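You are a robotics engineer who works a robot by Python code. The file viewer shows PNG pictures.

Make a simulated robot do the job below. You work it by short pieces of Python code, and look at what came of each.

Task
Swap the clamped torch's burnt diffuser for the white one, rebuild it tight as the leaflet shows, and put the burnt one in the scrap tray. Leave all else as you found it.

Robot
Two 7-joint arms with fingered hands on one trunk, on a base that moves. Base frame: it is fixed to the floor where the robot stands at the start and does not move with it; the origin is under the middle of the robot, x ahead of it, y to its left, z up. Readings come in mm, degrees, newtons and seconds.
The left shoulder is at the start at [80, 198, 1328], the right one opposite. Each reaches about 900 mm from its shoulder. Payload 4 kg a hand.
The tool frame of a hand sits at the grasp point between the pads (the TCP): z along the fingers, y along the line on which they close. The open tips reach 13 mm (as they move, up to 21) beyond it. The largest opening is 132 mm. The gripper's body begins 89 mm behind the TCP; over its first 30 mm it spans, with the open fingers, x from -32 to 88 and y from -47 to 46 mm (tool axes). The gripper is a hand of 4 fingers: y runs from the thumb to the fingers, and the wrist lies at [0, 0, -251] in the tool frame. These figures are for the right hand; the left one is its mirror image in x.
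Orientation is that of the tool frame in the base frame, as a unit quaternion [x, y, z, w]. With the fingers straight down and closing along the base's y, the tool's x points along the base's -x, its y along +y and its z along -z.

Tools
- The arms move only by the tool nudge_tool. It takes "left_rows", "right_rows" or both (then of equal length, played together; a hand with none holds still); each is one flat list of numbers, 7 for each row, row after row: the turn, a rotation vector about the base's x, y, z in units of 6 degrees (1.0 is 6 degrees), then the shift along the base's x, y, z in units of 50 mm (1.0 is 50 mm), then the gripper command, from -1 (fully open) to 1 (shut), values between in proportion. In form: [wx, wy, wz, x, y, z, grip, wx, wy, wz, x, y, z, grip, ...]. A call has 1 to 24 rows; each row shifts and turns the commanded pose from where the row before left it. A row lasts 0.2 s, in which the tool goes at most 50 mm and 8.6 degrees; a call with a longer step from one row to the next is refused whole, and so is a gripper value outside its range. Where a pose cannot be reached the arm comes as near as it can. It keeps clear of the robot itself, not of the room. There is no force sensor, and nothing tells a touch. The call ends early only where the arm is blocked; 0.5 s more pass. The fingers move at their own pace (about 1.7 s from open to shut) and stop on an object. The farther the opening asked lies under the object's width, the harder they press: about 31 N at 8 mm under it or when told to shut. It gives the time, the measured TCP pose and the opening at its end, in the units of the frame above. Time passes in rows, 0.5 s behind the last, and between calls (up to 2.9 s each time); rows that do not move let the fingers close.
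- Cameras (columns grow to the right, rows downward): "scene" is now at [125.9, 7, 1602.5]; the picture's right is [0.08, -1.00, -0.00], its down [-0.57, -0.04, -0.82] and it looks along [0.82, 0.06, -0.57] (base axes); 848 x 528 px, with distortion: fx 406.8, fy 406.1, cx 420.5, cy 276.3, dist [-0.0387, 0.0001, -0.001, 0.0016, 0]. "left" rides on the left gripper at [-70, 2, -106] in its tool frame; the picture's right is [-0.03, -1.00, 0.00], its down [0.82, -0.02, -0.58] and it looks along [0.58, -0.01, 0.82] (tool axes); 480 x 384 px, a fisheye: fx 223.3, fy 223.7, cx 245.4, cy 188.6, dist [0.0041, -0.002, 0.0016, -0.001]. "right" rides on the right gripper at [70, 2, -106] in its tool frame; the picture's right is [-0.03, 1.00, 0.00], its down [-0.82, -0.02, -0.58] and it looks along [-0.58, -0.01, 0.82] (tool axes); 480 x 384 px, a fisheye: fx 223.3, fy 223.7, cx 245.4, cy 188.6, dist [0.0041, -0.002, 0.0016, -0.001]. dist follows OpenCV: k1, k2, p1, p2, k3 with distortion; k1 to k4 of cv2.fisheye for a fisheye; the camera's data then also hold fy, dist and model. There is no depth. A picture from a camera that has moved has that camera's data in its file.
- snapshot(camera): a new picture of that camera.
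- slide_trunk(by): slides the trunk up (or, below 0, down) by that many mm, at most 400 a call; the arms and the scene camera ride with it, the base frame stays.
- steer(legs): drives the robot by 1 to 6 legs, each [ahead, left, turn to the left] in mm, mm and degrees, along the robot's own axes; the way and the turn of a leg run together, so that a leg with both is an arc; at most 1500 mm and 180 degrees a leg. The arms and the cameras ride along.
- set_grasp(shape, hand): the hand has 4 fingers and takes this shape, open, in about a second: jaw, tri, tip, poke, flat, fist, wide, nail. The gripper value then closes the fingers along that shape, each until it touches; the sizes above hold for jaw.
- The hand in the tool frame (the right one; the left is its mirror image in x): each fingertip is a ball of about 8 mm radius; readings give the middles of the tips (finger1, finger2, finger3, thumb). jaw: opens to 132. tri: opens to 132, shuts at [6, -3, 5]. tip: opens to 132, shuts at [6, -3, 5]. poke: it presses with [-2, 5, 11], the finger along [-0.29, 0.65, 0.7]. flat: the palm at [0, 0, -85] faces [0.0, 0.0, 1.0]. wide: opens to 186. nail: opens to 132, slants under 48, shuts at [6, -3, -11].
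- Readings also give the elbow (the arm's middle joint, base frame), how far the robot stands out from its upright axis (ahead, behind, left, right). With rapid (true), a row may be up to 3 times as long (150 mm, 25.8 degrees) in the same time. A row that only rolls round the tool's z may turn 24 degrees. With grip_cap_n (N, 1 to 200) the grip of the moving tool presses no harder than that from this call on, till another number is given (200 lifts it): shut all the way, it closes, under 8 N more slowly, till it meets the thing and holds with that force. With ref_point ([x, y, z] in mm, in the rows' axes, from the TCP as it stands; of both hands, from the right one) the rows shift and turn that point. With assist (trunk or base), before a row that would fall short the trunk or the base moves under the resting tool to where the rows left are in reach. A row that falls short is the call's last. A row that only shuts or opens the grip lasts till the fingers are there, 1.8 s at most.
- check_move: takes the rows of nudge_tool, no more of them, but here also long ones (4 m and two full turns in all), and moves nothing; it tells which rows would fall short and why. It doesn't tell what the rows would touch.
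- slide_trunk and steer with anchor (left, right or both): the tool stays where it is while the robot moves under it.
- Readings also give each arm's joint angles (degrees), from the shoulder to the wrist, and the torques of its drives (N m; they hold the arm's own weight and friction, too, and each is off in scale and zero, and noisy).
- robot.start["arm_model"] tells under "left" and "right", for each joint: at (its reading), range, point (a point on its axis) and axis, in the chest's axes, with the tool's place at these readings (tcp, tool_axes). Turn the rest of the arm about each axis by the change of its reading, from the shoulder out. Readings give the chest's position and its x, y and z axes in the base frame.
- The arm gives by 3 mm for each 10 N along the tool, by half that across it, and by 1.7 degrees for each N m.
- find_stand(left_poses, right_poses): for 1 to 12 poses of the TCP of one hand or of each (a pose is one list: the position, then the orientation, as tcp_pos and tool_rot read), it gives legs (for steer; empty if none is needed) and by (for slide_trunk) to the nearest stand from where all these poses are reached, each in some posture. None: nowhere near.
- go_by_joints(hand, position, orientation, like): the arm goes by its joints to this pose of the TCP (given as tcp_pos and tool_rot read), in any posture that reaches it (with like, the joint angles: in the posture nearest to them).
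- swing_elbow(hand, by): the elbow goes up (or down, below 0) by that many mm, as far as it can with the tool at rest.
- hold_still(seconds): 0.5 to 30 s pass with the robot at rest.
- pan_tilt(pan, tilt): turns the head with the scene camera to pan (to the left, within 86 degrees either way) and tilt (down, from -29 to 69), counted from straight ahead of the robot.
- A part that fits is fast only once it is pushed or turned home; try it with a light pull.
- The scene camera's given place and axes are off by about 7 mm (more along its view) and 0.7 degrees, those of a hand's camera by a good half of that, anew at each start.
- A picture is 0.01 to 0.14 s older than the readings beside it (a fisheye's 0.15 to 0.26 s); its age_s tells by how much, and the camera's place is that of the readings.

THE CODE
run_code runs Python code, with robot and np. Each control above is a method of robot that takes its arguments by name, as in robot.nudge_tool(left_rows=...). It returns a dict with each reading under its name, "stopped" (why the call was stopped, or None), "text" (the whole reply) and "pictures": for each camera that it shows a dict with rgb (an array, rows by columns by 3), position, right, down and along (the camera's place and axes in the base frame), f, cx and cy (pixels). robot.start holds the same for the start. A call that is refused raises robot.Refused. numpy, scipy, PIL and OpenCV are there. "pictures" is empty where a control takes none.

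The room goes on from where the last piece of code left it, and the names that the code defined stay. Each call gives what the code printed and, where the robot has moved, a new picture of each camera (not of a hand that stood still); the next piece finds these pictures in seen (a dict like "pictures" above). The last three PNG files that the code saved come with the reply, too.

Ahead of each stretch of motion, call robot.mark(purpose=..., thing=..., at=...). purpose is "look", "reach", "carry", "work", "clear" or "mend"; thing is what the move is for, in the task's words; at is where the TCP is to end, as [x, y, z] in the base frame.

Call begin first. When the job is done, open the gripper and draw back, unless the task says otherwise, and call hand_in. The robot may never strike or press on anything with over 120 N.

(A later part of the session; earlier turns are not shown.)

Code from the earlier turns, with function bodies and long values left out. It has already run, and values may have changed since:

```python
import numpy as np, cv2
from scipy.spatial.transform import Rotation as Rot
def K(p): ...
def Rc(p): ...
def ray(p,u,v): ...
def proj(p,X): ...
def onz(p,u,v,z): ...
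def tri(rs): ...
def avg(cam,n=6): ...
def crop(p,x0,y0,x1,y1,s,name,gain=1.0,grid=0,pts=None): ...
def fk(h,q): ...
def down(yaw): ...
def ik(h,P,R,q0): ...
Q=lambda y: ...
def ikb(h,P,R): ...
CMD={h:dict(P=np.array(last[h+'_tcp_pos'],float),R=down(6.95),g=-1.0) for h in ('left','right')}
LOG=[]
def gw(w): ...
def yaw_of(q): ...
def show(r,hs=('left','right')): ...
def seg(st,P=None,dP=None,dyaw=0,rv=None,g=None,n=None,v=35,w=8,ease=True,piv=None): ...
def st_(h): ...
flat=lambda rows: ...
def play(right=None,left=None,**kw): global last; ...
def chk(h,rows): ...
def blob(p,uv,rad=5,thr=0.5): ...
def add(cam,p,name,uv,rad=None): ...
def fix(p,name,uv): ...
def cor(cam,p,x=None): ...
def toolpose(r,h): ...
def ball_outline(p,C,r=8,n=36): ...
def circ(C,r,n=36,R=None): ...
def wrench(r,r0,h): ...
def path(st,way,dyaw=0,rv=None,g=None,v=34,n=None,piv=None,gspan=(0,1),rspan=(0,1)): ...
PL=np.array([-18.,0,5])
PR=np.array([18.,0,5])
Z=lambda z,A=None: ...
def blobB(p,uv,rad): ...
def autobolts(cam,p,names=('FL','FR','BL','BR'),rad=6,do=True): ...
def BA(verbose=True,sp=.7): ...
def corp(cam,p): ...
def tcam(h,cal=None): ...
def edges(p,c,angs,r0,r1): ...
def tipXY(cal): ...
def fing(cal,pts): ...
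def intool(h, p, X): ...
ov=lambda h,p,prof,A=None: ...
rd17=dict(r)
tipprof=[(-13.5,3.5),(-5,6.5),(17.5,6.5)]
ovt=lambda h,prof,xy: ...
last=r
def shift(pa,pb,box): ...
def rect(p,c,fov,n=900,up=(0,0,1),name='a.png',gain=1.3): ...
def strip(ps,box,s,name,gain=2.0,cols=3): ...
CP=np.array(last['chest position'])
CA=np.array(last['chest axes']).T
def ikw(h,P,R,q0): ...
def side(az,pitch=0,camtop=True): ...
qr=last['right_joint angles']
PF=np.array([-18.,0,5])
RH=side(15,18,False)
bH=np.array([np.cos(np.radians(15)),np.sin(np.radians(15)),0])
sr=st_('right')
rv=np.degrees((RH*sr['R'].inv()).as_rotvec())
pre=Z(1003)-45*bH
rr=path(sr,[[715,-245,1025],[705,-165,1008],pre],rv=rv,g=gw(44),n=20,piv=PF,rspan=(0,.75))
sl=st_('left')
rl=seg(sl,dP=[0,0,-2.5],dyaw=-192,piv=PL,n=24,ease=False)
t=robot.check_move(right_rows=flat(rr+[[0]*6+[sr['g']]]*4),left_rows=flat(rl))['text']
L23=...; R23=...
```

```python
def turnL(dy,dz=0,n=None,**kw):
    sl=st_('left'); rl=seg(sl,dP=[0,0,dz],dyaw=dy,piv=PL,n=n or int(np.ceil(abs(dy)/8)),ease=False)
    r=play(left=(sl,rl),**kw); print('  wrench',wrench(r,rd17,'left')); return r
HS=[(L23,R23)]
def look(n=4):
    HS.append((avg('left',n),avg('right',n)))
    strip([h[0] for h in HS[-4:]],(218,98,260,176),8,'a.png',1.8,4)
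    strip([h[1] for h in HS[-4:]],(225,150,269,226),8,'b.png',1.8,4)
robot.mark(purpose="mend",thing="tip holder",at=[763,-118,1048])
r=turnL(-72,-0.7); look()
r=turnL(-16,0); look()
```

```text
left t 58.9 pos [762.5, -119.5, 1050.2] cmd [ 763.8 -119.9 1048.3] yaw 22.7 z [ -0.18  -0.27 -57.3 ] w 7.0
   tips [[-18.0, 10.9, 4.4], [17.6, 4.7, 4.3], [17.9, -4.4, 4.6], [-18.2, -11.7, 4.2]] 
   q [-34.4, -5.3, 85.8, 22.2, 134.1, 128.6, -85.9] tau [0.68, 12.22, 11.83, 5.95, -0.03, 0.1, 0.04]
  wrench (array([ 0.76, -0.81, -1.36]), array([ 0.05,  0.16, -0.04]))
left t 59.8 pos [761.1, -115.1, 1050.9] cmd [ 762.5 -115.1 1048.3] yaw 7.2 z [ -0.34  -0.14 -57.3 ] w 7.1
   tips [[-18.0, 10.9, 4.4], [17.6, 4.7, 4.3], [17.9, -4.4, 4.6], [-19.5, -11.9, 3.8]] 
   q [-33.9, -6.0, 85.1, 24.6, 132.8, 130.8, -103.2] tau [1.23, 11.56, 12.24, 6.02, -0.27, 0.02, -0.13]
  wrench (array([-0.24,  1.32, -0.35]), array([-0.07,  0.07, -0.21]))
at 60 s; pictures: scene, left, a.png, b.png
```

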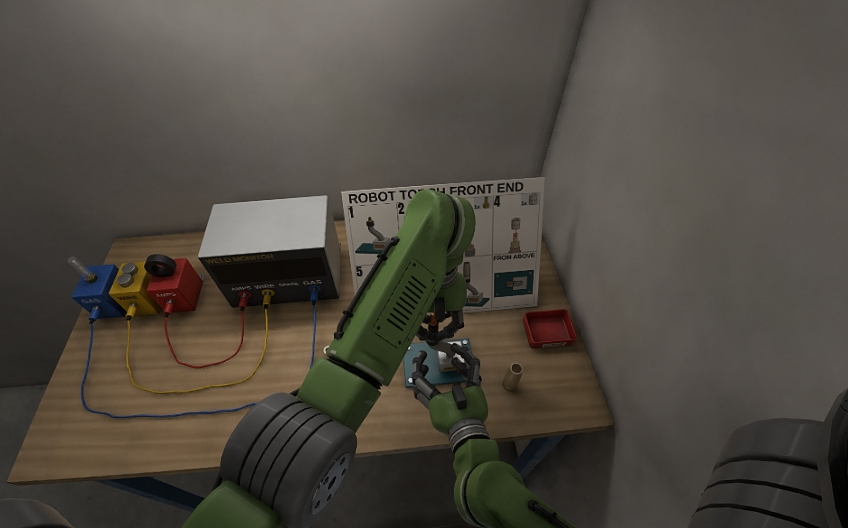

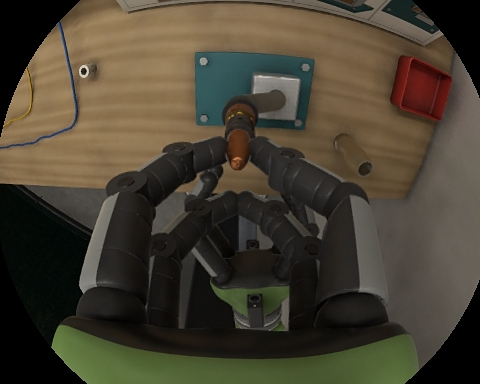

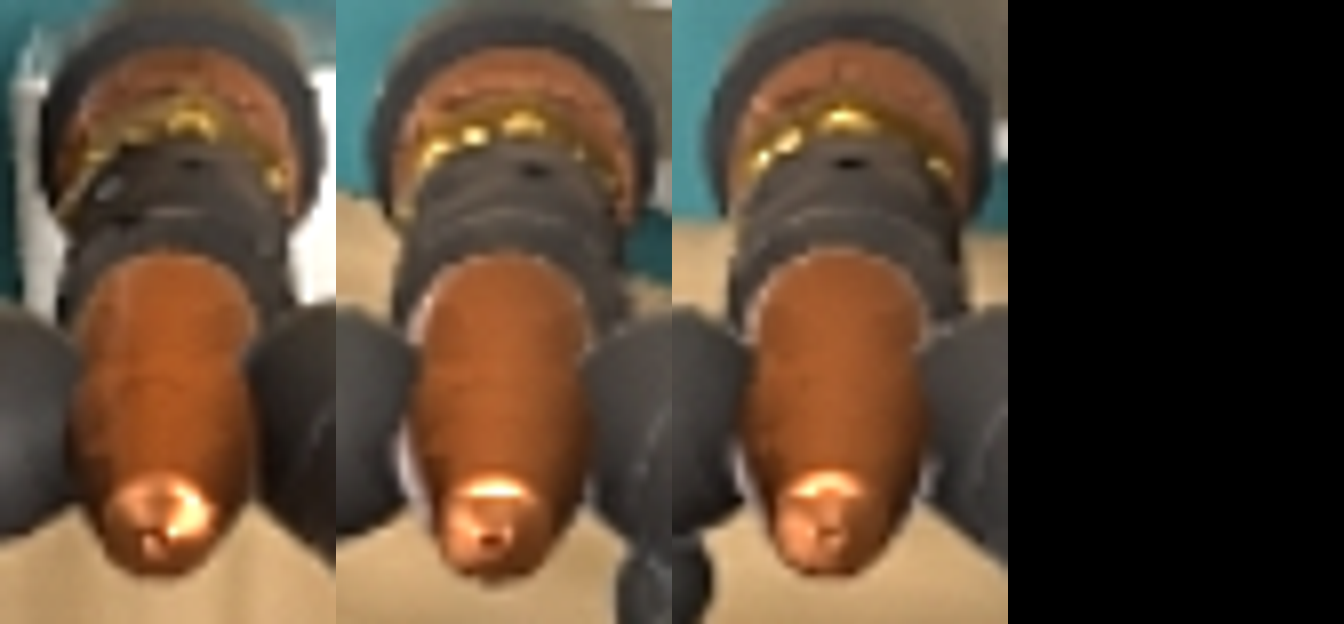

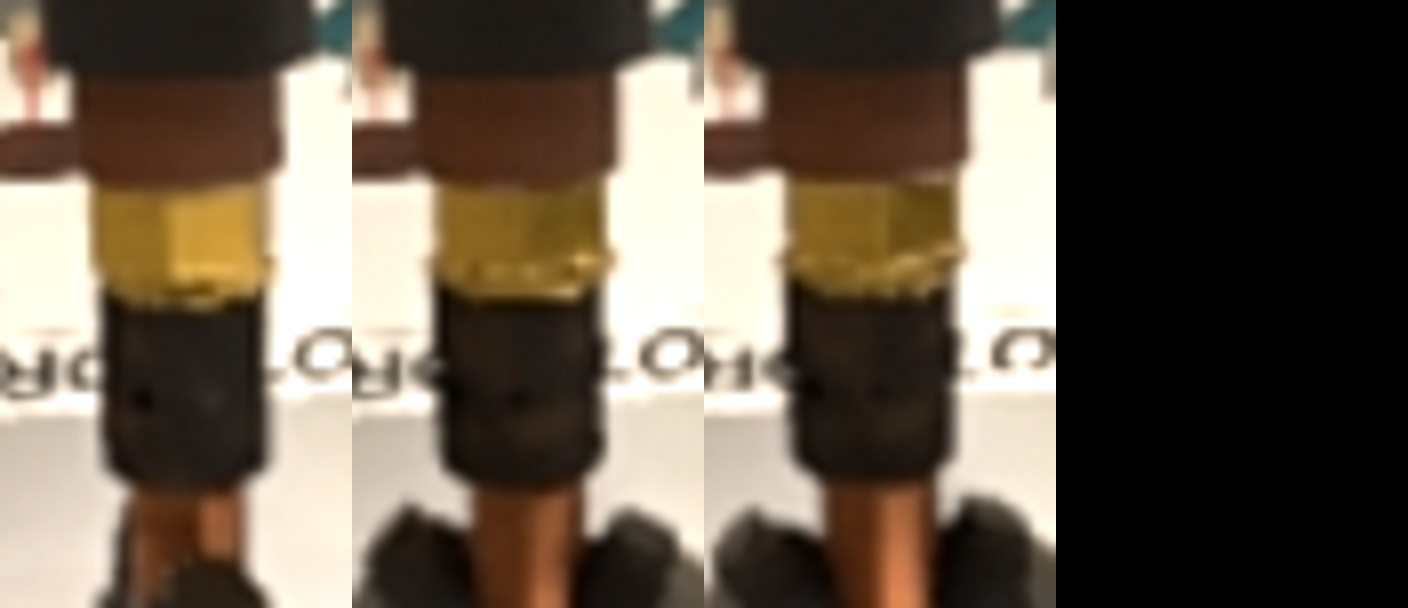

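```python
R24=avg('right',6)
o=autobolts('right',R24,('FL','FR'),6,do=False)
rd23=[l for l in LOG if abs(l['time_s']-56.6)<.2][0]
prof=[(1029.5,9),(1007.5,9),(996.5,11.3),(984.5,11.3),(984.5,14),(970.5,14)]
crop(R24,215,125,280,230,10,'a.png',1.6,10,ov('right',R24,prof))
crop(R24,110,0,340,80,5,'b.png',1.6,10,o)
print(intool('right',R24,Z(1003)), RH.inv().apply(Z(1003)-CMD['right']['P']))
```

```text
right FL [314.34   9.96] [0.05 1.66]
right FR [134.15  11.07] [0.07 2.24]
[-29.99  -0.23  49.79] [-31.91  -0.    47.8 ]
at 60 s; pictures: a.png, b.png
```

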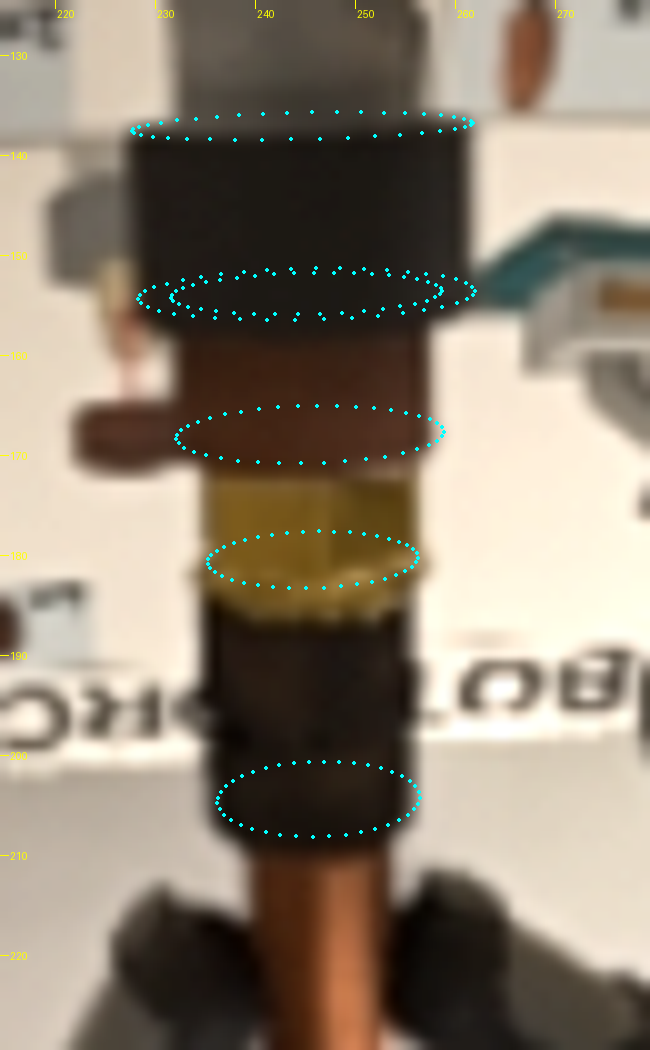

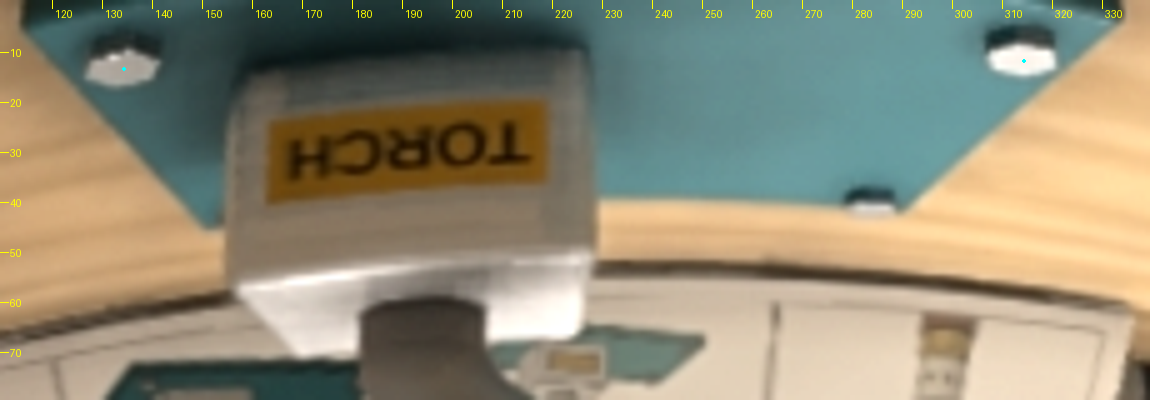

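```python
sr=st_('right'); rr=seg(sr,dP=RH.apply([-13.3,-0.5,44.0]),g=gw(40),n=5)
robot.mark(purpose="reach",thing="tip holder",at=[float(x) for x in sr['P']])
r=play(right=(sr,rr)); rd25=dict(r)
R25=avg('right',4); L25=avg('left',4)
def ovs(h,prof,P0,Rh): # profile on the axis through the tool point P0 (at z 1003), tool turned as Rh
    return np.vstack([proj(tcam(h),np.array(P0)+Rh.inv().apply(circ([0,0,z-1003],r,40))) for z,r in prof])
crop(R25,195,115,300,245,8,'a.png',1.6,10,ovs('right',prof,PF,RH))
crop(L25,170,70,310,220,7,'b.png',1.6,10)
```

```text
right t 61.3 pos [771.8, -115.4, 987.4] cmd [ 771.8 -115.2  986.5] yaw 15.2 z [ 52.61  14.32 -17.61] w 39.6
   tips [[17.8, 29.7, 6.1], [-18.2, 29.3, 6.0], [-18.0, -29.1, 6.1], [18.5, -27.4, 4.7]] 
   q [-33.8, -31.7, 9.3, 109.7, 113.7, 34.2, 143.4] tau [-1.35, 1.7, 8.57, 7.6, -0.6, -0.25, -0.06]
at 61 s; pictures: scene, right, a.png, b.png
```

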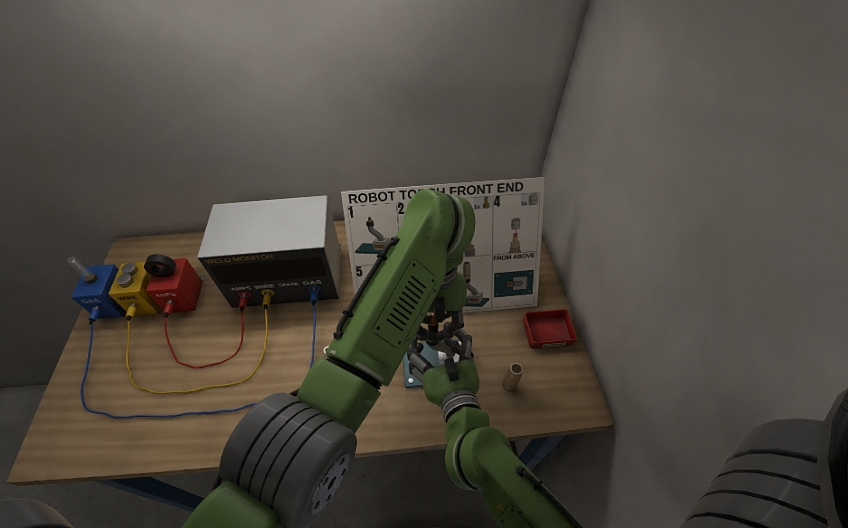

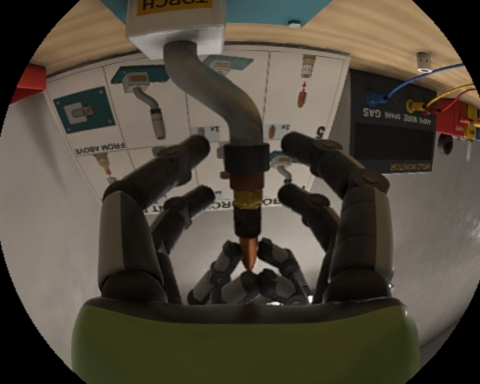

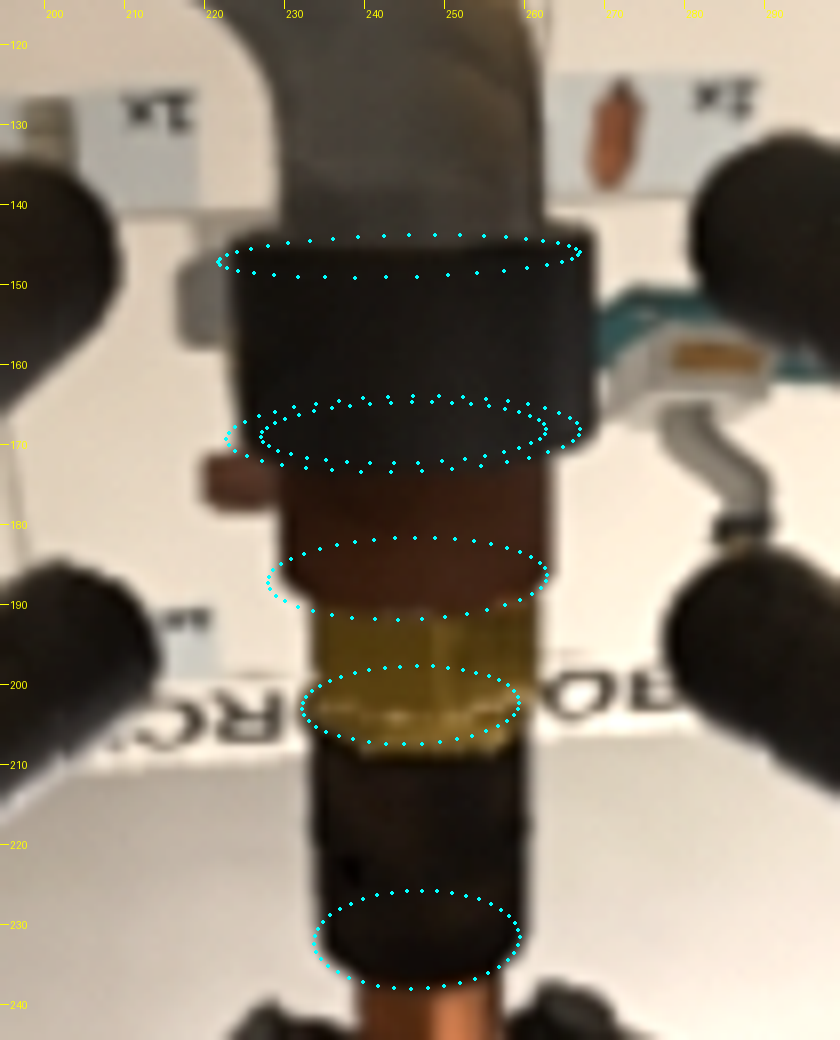

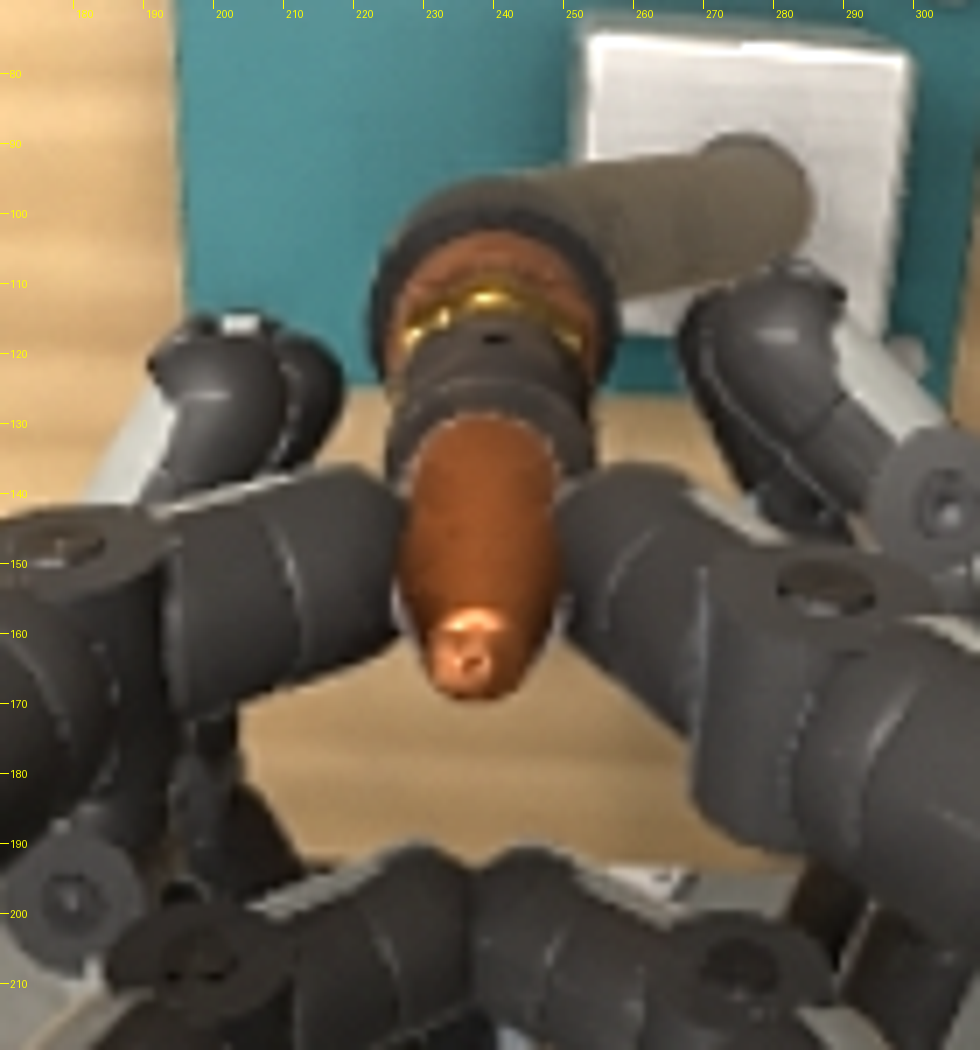

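```python
sr=st_('right'); rr=seg(sr,dP=RH.apply([0,0.8,0]),g=gw(30),n=1)+seg(sr,g=1,n=1)+seg(sr,n=4)
r=play(right=(sr,rr),grip_cap_n=30); rd26=dict(r); print(wrench(r,rd25,'right'))
R26=avg('right',4); L26=avg('left',4)
crop(R26,195,115,300,245,8,'a.png',1.8,10)
crop(L26,170,70,310,220,7,'b.png',1.6,10)
```

```text
right t 63.4 pos [770.2, -115.7, 985.5] cmd [ 771.5 -114.5  986.5] yaw 14.5 z [ 52.43  14.06 -18.36] w 21.2
   tips [[18.0, 10.8, 2.2], [-17.1, 14.0, 4.5], [-17.2, -14.3, 2.7], [19.0, -7.2, -1.2]] 
   q [-34.5, -31.8, 9.5, 109.6, 114.3, 35.4, 142.7] tau [0.2, 4.55, 12.28, 9.49, -1.65, -0.69, -0.18]
(array([ 8.41, -1.02,  1.75]), array([ 0.03, -0.51,  0.15]))
at 63 s; pictures: scene, right, a.png, b.png
```

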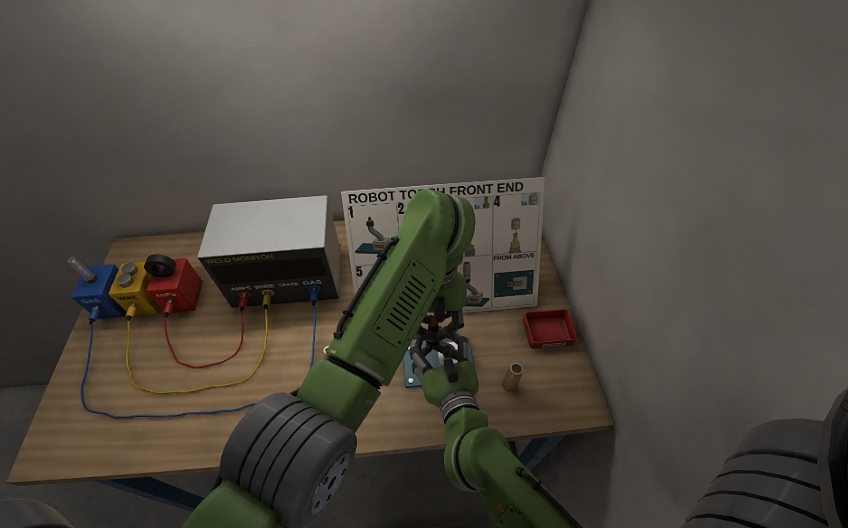

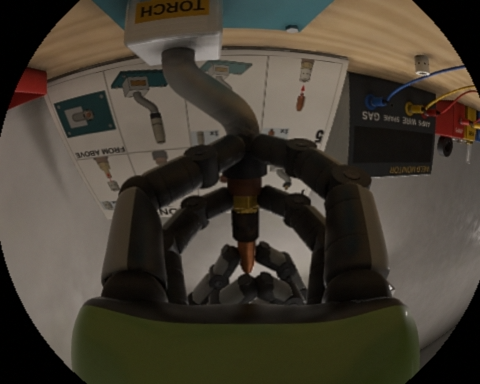

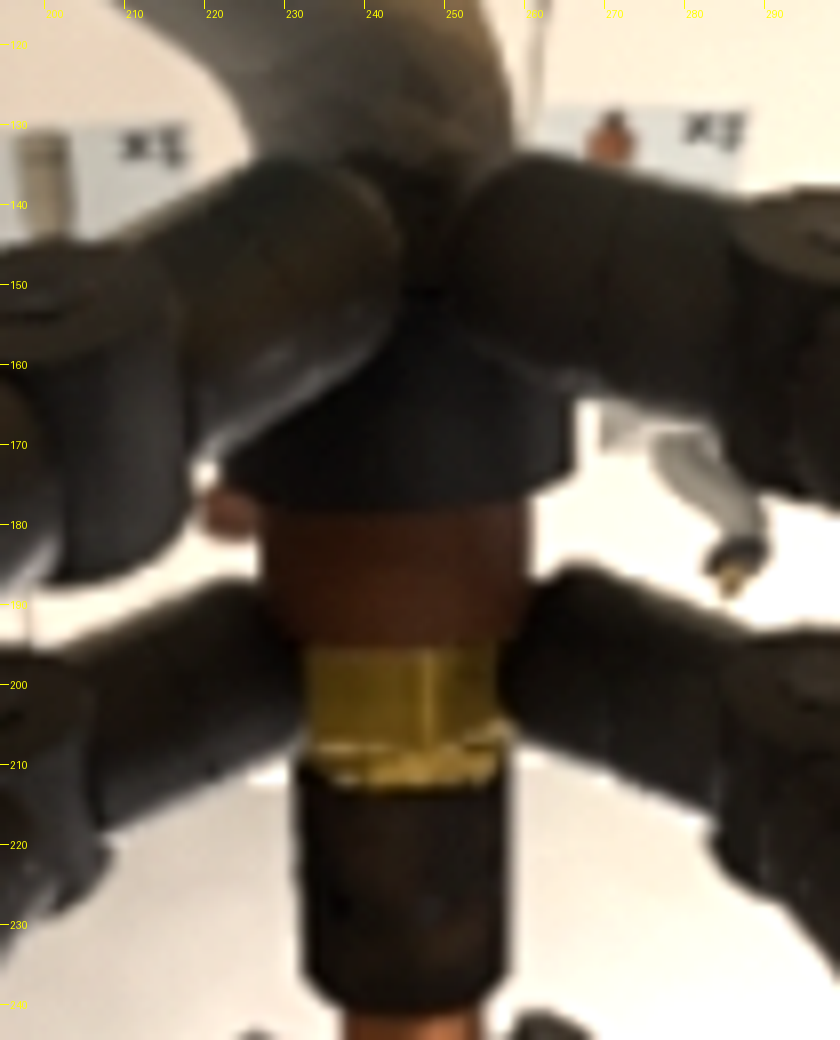

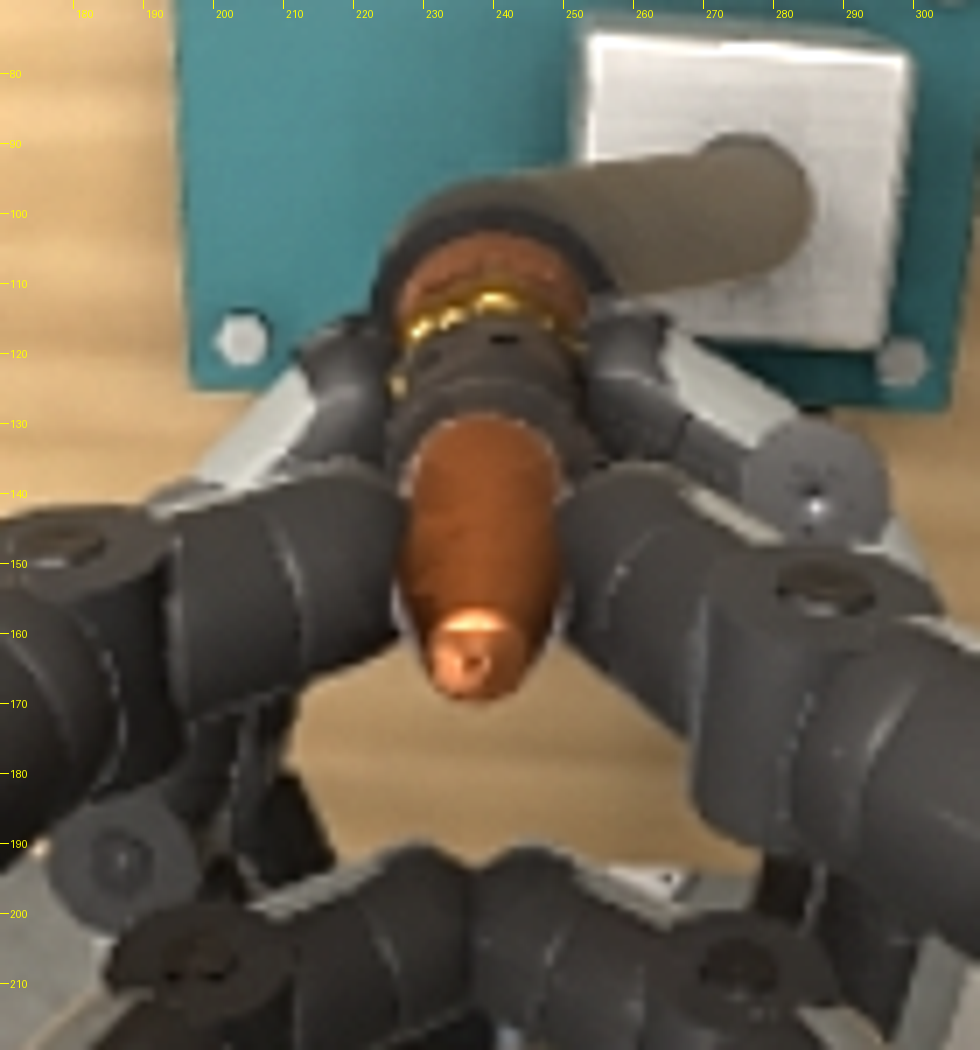

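```python
HS=[(L26,R26)]
def look(n=4):
    HS.append((avg('left',n),avg('right',n)))
    strip([h[0] for h in HS[-4:]],(218,98,260,176),8,'a.png',1.8,4)
    strip([h[1] for h in HS[-4:]],(224,180,268,280),8,'b.png',2.2,4)
robot.mark(purpose="work",thing="contact tip",at=[768,-126,1049])
r=turnL(40,0.4,grip_cap_n=28); look(); show(r,('right',))
```

```text
left t 64.9 pos [767.6, -124.8, 1050.6] cmd [ 768.1 -126.  1048.7] yaw 46.6 z [ -0.21  -0.09 -57.3 ] w 7.1
   tips [[-18.0, 10.9, 4.4], [17.5, 3.3, 4.9], [17.9, -4.4, 4.6], [-16.4, -12.4, 4.3]] 
   q [-34.9, -1.8, 76.7, 31.3, 129.7, 135.1, -65.8] tau [1.42, 12.58, 12.73, 6.89, -0.06, 0.22, 0.15]
  wrench (array([0.14, 0.52, 1.37]), array([-0.24,  0.09,  0.07]))
right t 64.9 pos [768.9, -114.3, 986.0] cmd [ 771.5 -114.5  986.5] yaw 15.3 z [ 52.41  14.36 -18.16] w 18.4
   tips [[17.8, 8.1, 0.7], [-18.1, 11.1, 1.5], [-18.0, -16.1, 4.2], [19.3, -1.5, -2.6]] 
   q [-34.4, -31.9, 9.4, 109.6, 114.3, 34.7, 143.0] tau [3.0, 5.43, 13.23, 10.11, -2.08, -0.45, -0.04]
at 65 s; pictures: scene, left, a.png, b.png
```

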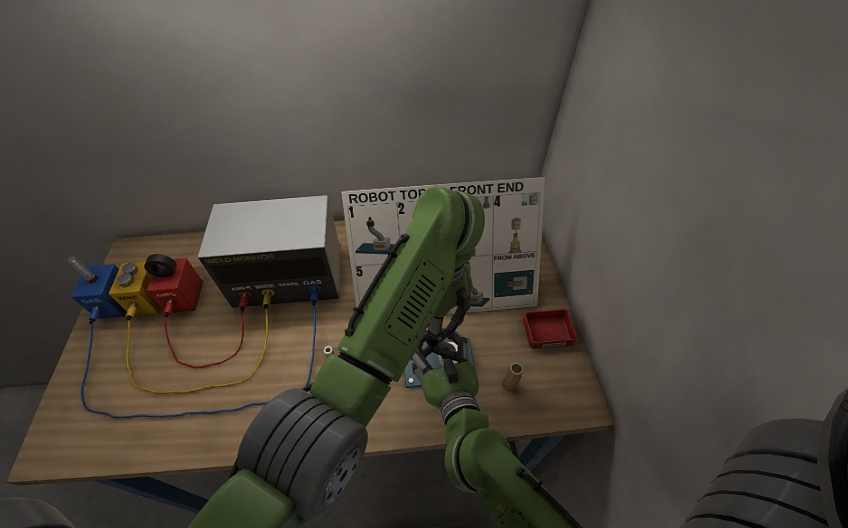

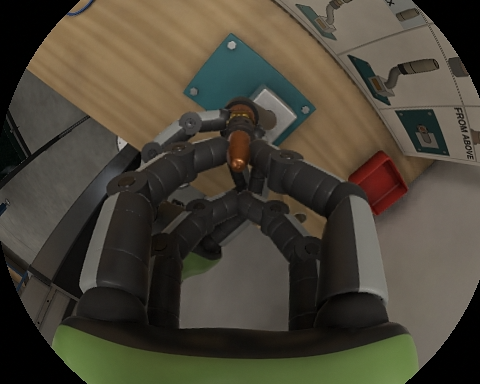

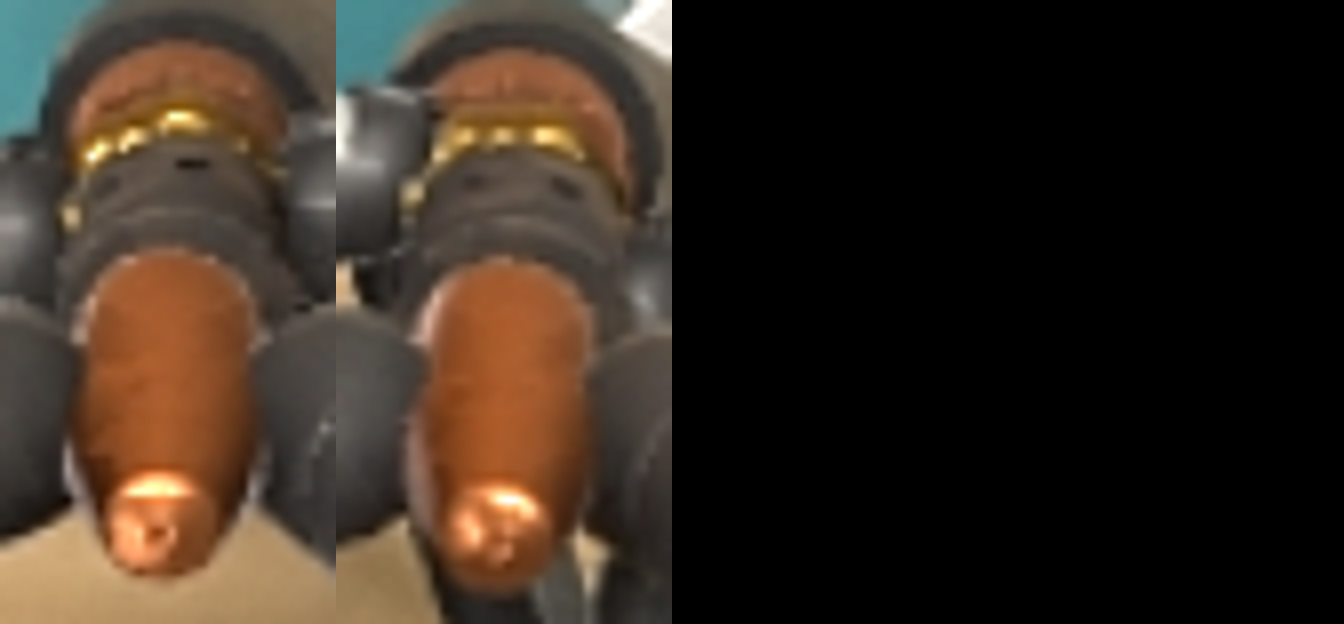

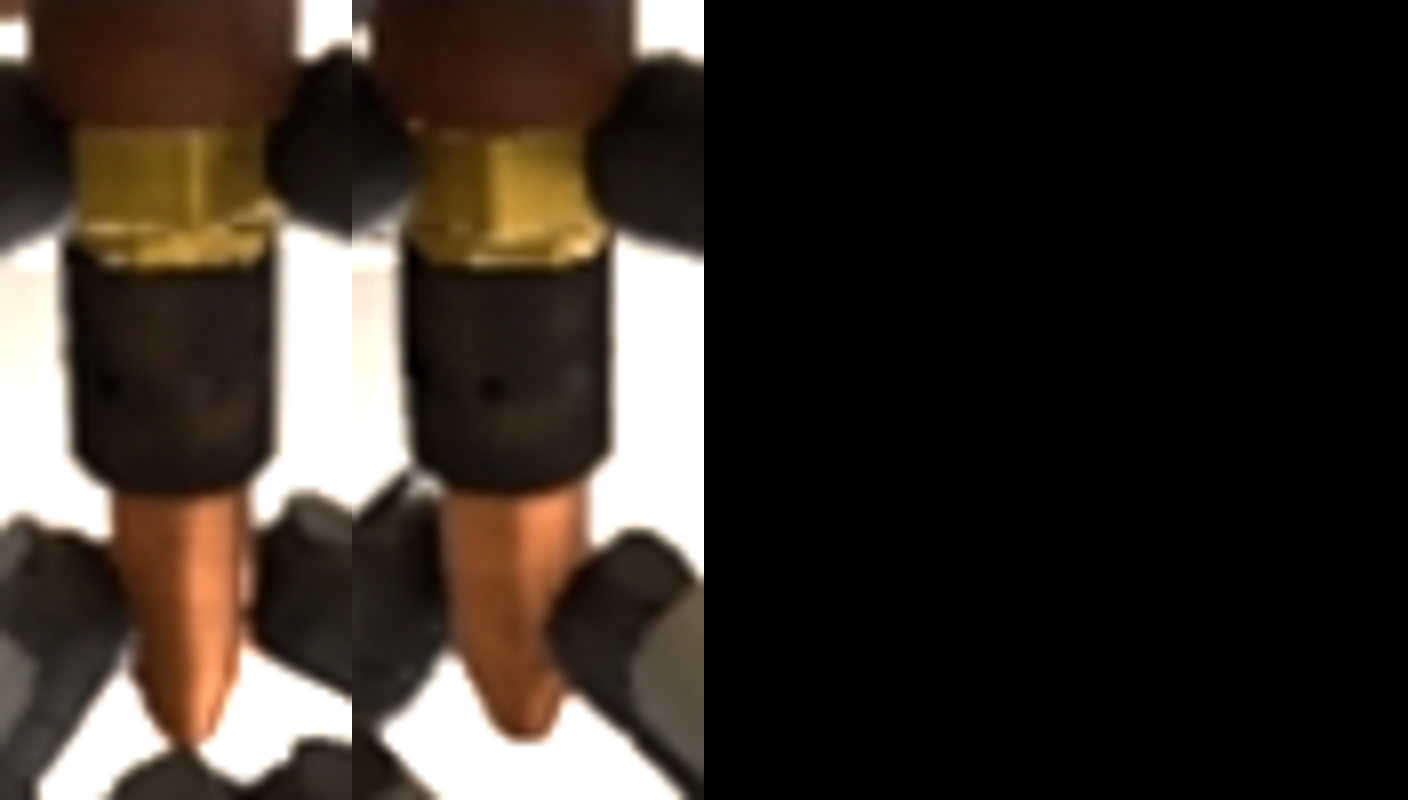

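```python
r=turnL(80,0.6); look(); show(r,('right',)); print(wrench(r,rd25,'right'))
```

```text
left t 67.3 pos [790.1, -128.4, 1051.4] cmd [ 791.2 -127.3 1049.3] yaw 127.2 z [ -0.26  -0.26 -57.3 ] w 7.0
   tips [[-18.0, 10.9, 4.4], [17.5, 3.3, 4.9], [17.9, -4.4, 4.6], [-16.4, -12.4, 4.3]] 
   q [-33.7, 8.1, 58.4, 44.4, 123.3, 144.1, 6.9] tau [2.27, 14.8, 12.76, 6.63, -0.47, 0.38, 0.02]
  wrench (array([-0.69,  3.12,  4.48]), array([ 0.02,  0.66, -0.05]))
right t 67.3 pos [768.8, -114.3, 986.0] cmd [ 771.5 -114.5  986.5] yaw 15.3 z [ 52.37  14.51 -18.16] w 18.0
   tips [[17.8, 8.1, 0.7], [-18.1, 11.1, 1.5], [-18.0, -16.1, 4.2], [19.3, -1.5, -2.6]] 
   q [-34.6, -32.0, 9.4, 109.7, 114.0, 34.9, 143.1] tau [4.01, 5.55, 12.89, 10.14, -2.46, -0.16, 0.02]
(array([16.75, -8.96,  1.18]), array([ 0.66, -1.19,  0.98]))
at 67 s; pictures: scene, left, a.png, b.png
```

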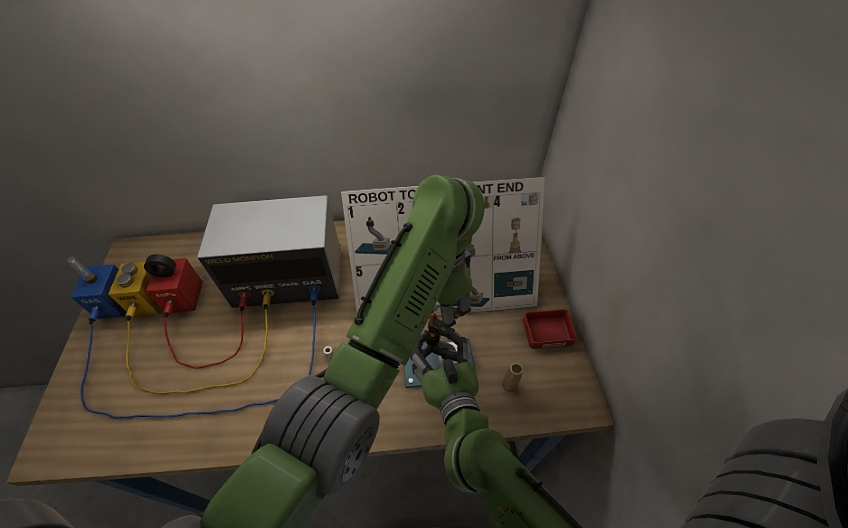

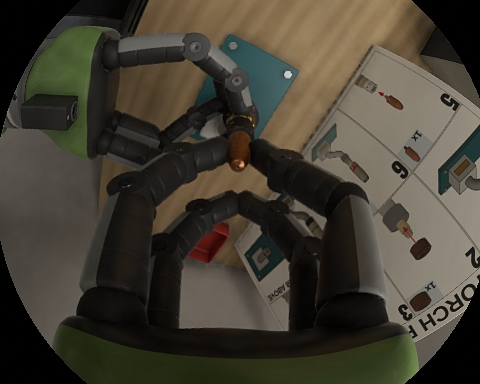

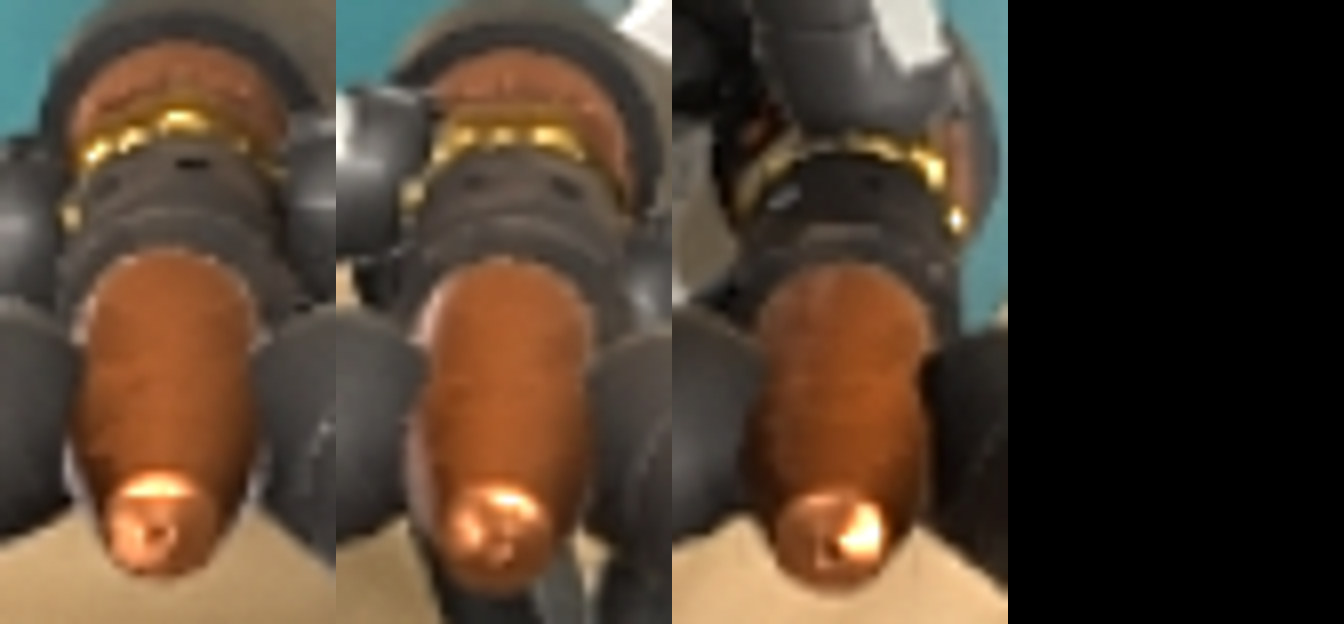

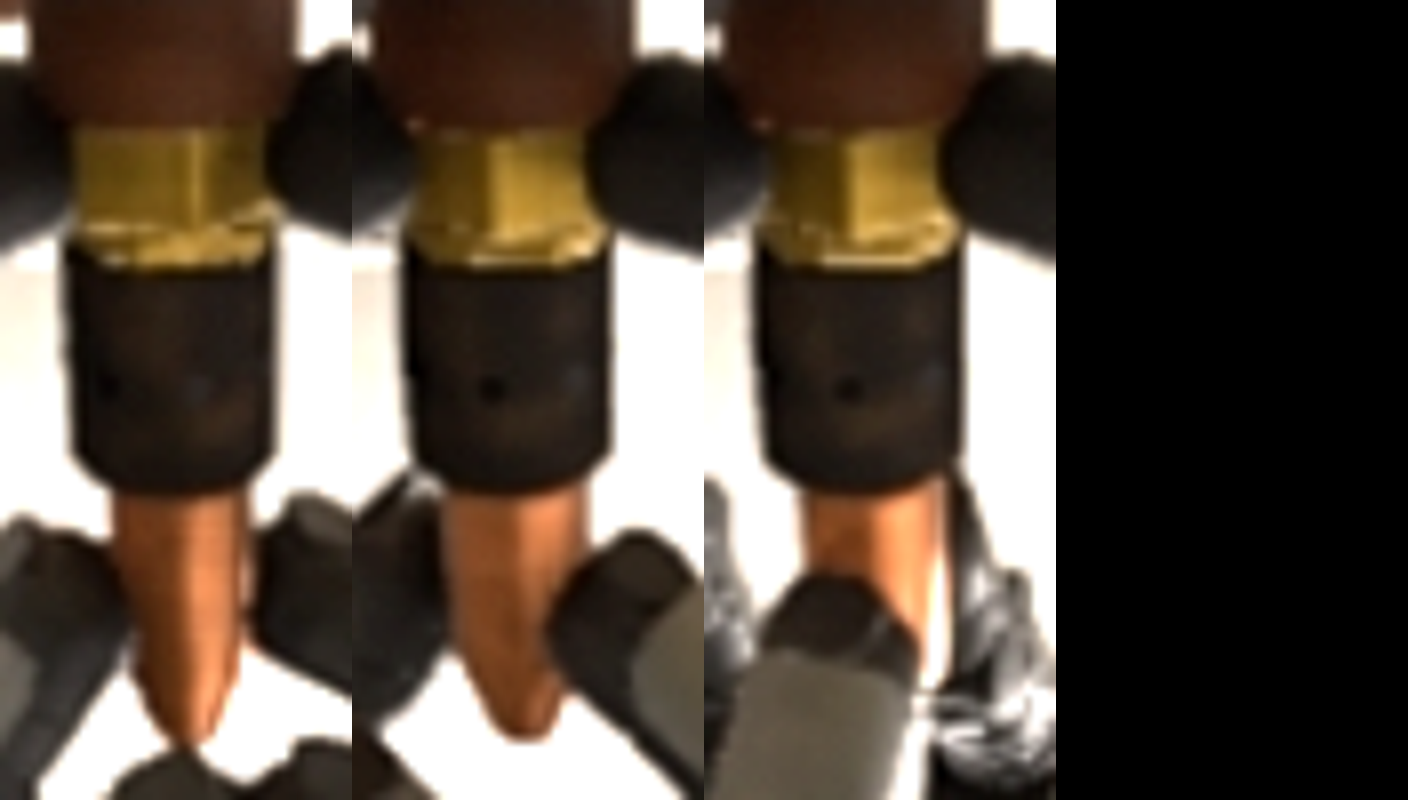

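```python
sl=st_('left'); rl=seg(sl,dP=[0,0,1.2],dyaw=160,piv=PL,n=19,ease=False)
t=robot.check_move(left_rows=flat(rl))['text']; print(t)
if t.startswith('every'):
    r=turnL(160,1.2,n=19); look(); show(r,('right',)); print(wrench(r,rd25,'right'))
```

```text
every row is in reach
left fingertips at the last pose, as now bent (base frame): [[790.0, -110.0, 1050.0], [773.0, -77.0, 1050.0], [764.0, -80.0, 1049.0], [768.0, -115.0, 1050.0]]
left t 71.5 pos [774.3, -93.5, 1051.8] cmd [ 775.2  -95.7 1050.5] yaw -72.8 z [ -0.02   0.16 -57.3 ] w 6.9
   tips [[-18.0, 10.9, 4.4], [17.5, 3.3, 4.9], [17.9, -4.4, 4.6], [-18.7, -11.1, 4.0]] 
   q [-31.3, 4.2, 52.0, 60.0, 111.6, 157.4, 153.3] tau [0.91, 15.53, 13.68, 8.03, -0.15, 0.37, 0.03]
  wrench (array([-1.77,  0.88,  7.04]), array([ 0.03,  0.2 , -0.03]))
right t 71.5 pos [768.8, -114.3, 986.0] cmd [ 771.5 -114.5  986.5] yaw 15.3 z [ 52.41  14.36 -18.16] w 18.5
   tips [[17.8, 8.1, 0.7], [-18.1, 11.1, 1.5], [-18.0, -16.1, 4.2], [19.3, -1.5, -2.6]] 
   q [-34.6, -31.1, 7.9, 109.5, 112.9, 34.4, 144.6] tau [2.93, 5.13, 13.25, 10.42, -2.3, -0.21, 0.01]
(array([13.22, -6.99,  2.48]), array([ 0.48, -1.03,  0.58]))
at 71 s; pictures: scene, left, a.png, b.png
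```

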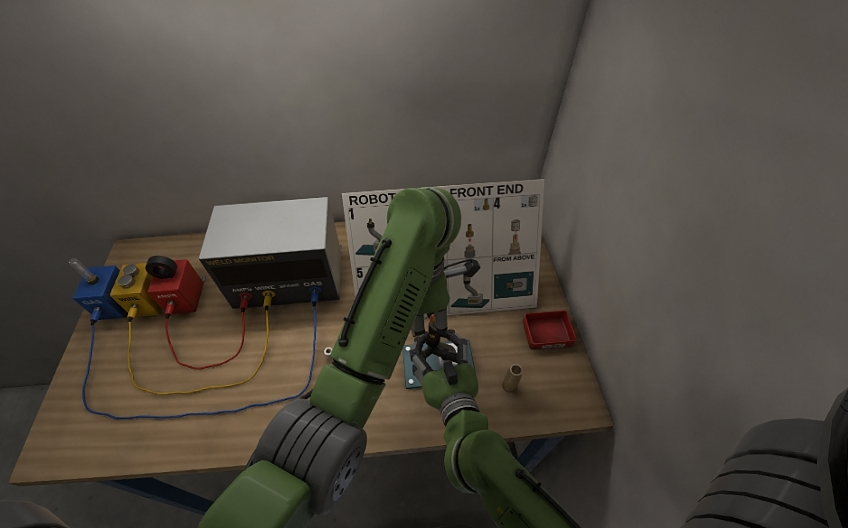

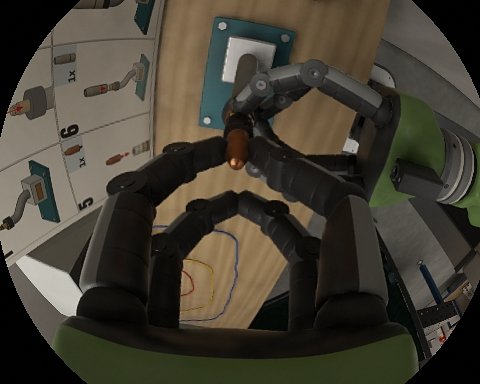

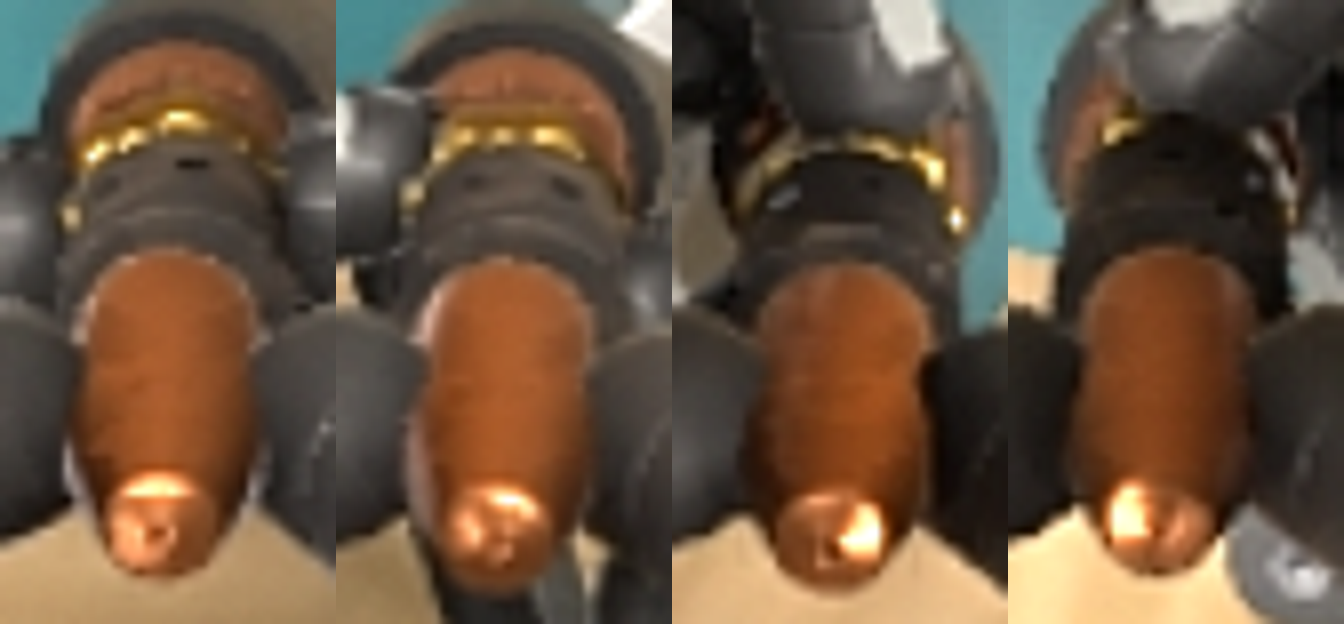

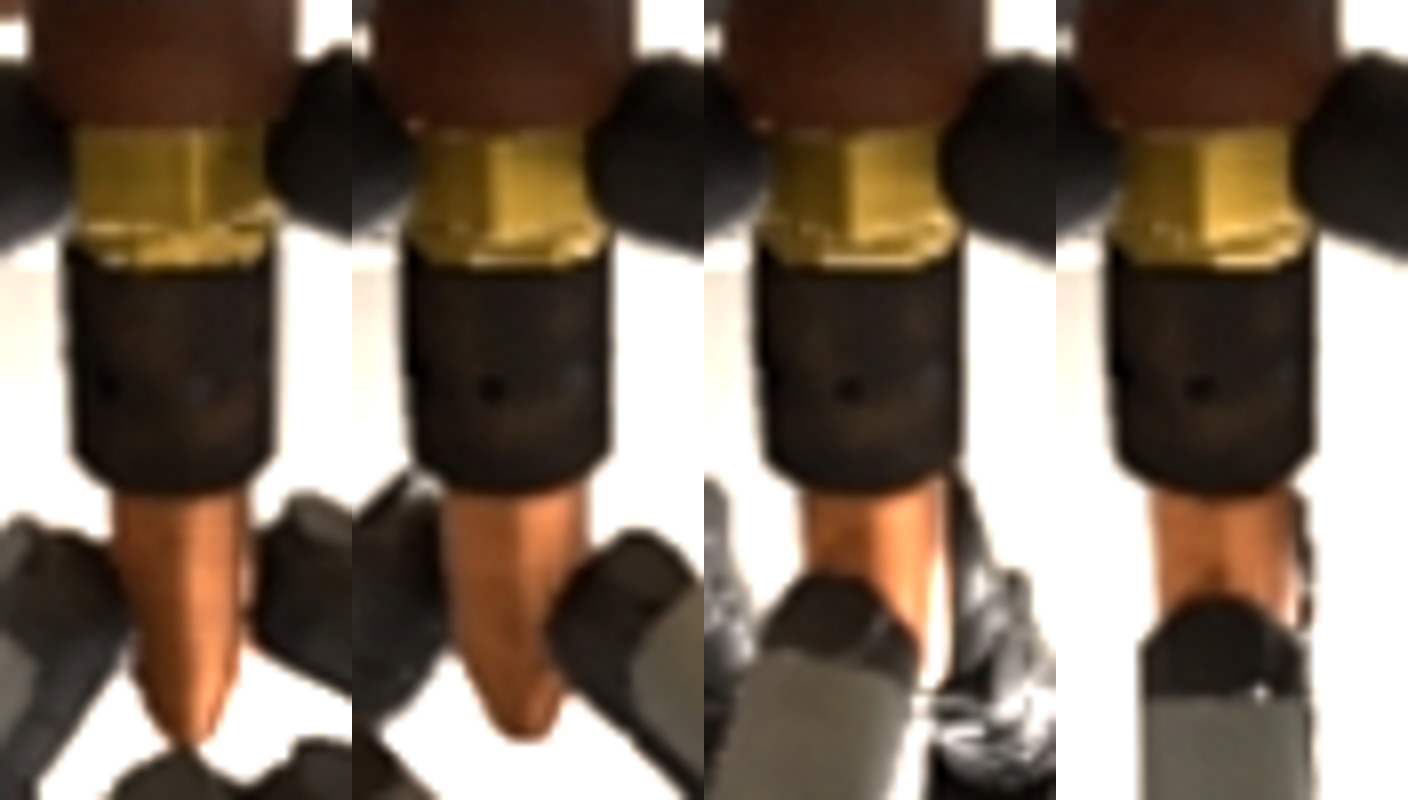

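```python
def spinL(dy,g=None,dz=0,n=None,pre=None,post=None,**kw):
    """roll about the pinch by ref_point; pre/post: (dz,grip,rows)"""
    global last
    s=st_('left'); rows=[]
    ref=list(map(float,s['R'].apply(PL)))
    def lin(dz,g,k):
        g=s['g'] if g is None else g
        out=[[0,0,0,0,0,dz/50/k,g] for _ in range(k)]; s['g']=g; s['P']=s['P']+[0,0,dz]; return out
    if pre: rows+=lin(*pre)
    n=n or int(np.ceil(abs(dy)/20))
    w=np.ones(n); 
    if n>4: w[0]=w[-1]=.6
    w/=w.sum()
    for k in w: rows.append([0,0,dy*k/6,0,0,dz*k/50,s['g']])
    seg(s,dP=[0,0,dz],dyaw=dy,piv=PL,n=1)
    if post: rows+=lin(*post)
    r=robot.nudge_tool(left_rows=flat(rows),ref_point=ref,**kw); last=r; LOG.append({k:v for k,v in r.items() if k not in('pictures','text')})
    CMD['left']=s; show(r,('left',)); print('  wrench',wrench(r,rd17,'left'))
    if r['stopped']: print(r['text'])
    return r
s=st_('left'); rl=seg(s,dP=[0,0,-1.5],dyaw=-320,piv=PL,n=17,ease=False); print(robot.check_move(left_rows=flat(rl))['text'])
robot.mark(purpose="work",thing="contact tip",at=[765,-103,1049])
try:
    r=spinL(-320,n=17,pre=(-1.5,gw(28),4))
    look()
except robot.Refused as e: print('refused',e)
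```

```text
every row is in reach
left fingertips at the last pose, as now bent (base frame): [[786.0, -103.0, 1048.0], [752.0, -90.0, 1048.0], [747.0, -97.0, 1047.0], [775.0, -122.0, 1048.0]]
refused row 5 steps farther than a row can; nothing moved
at 71 s; pictures: scene
```

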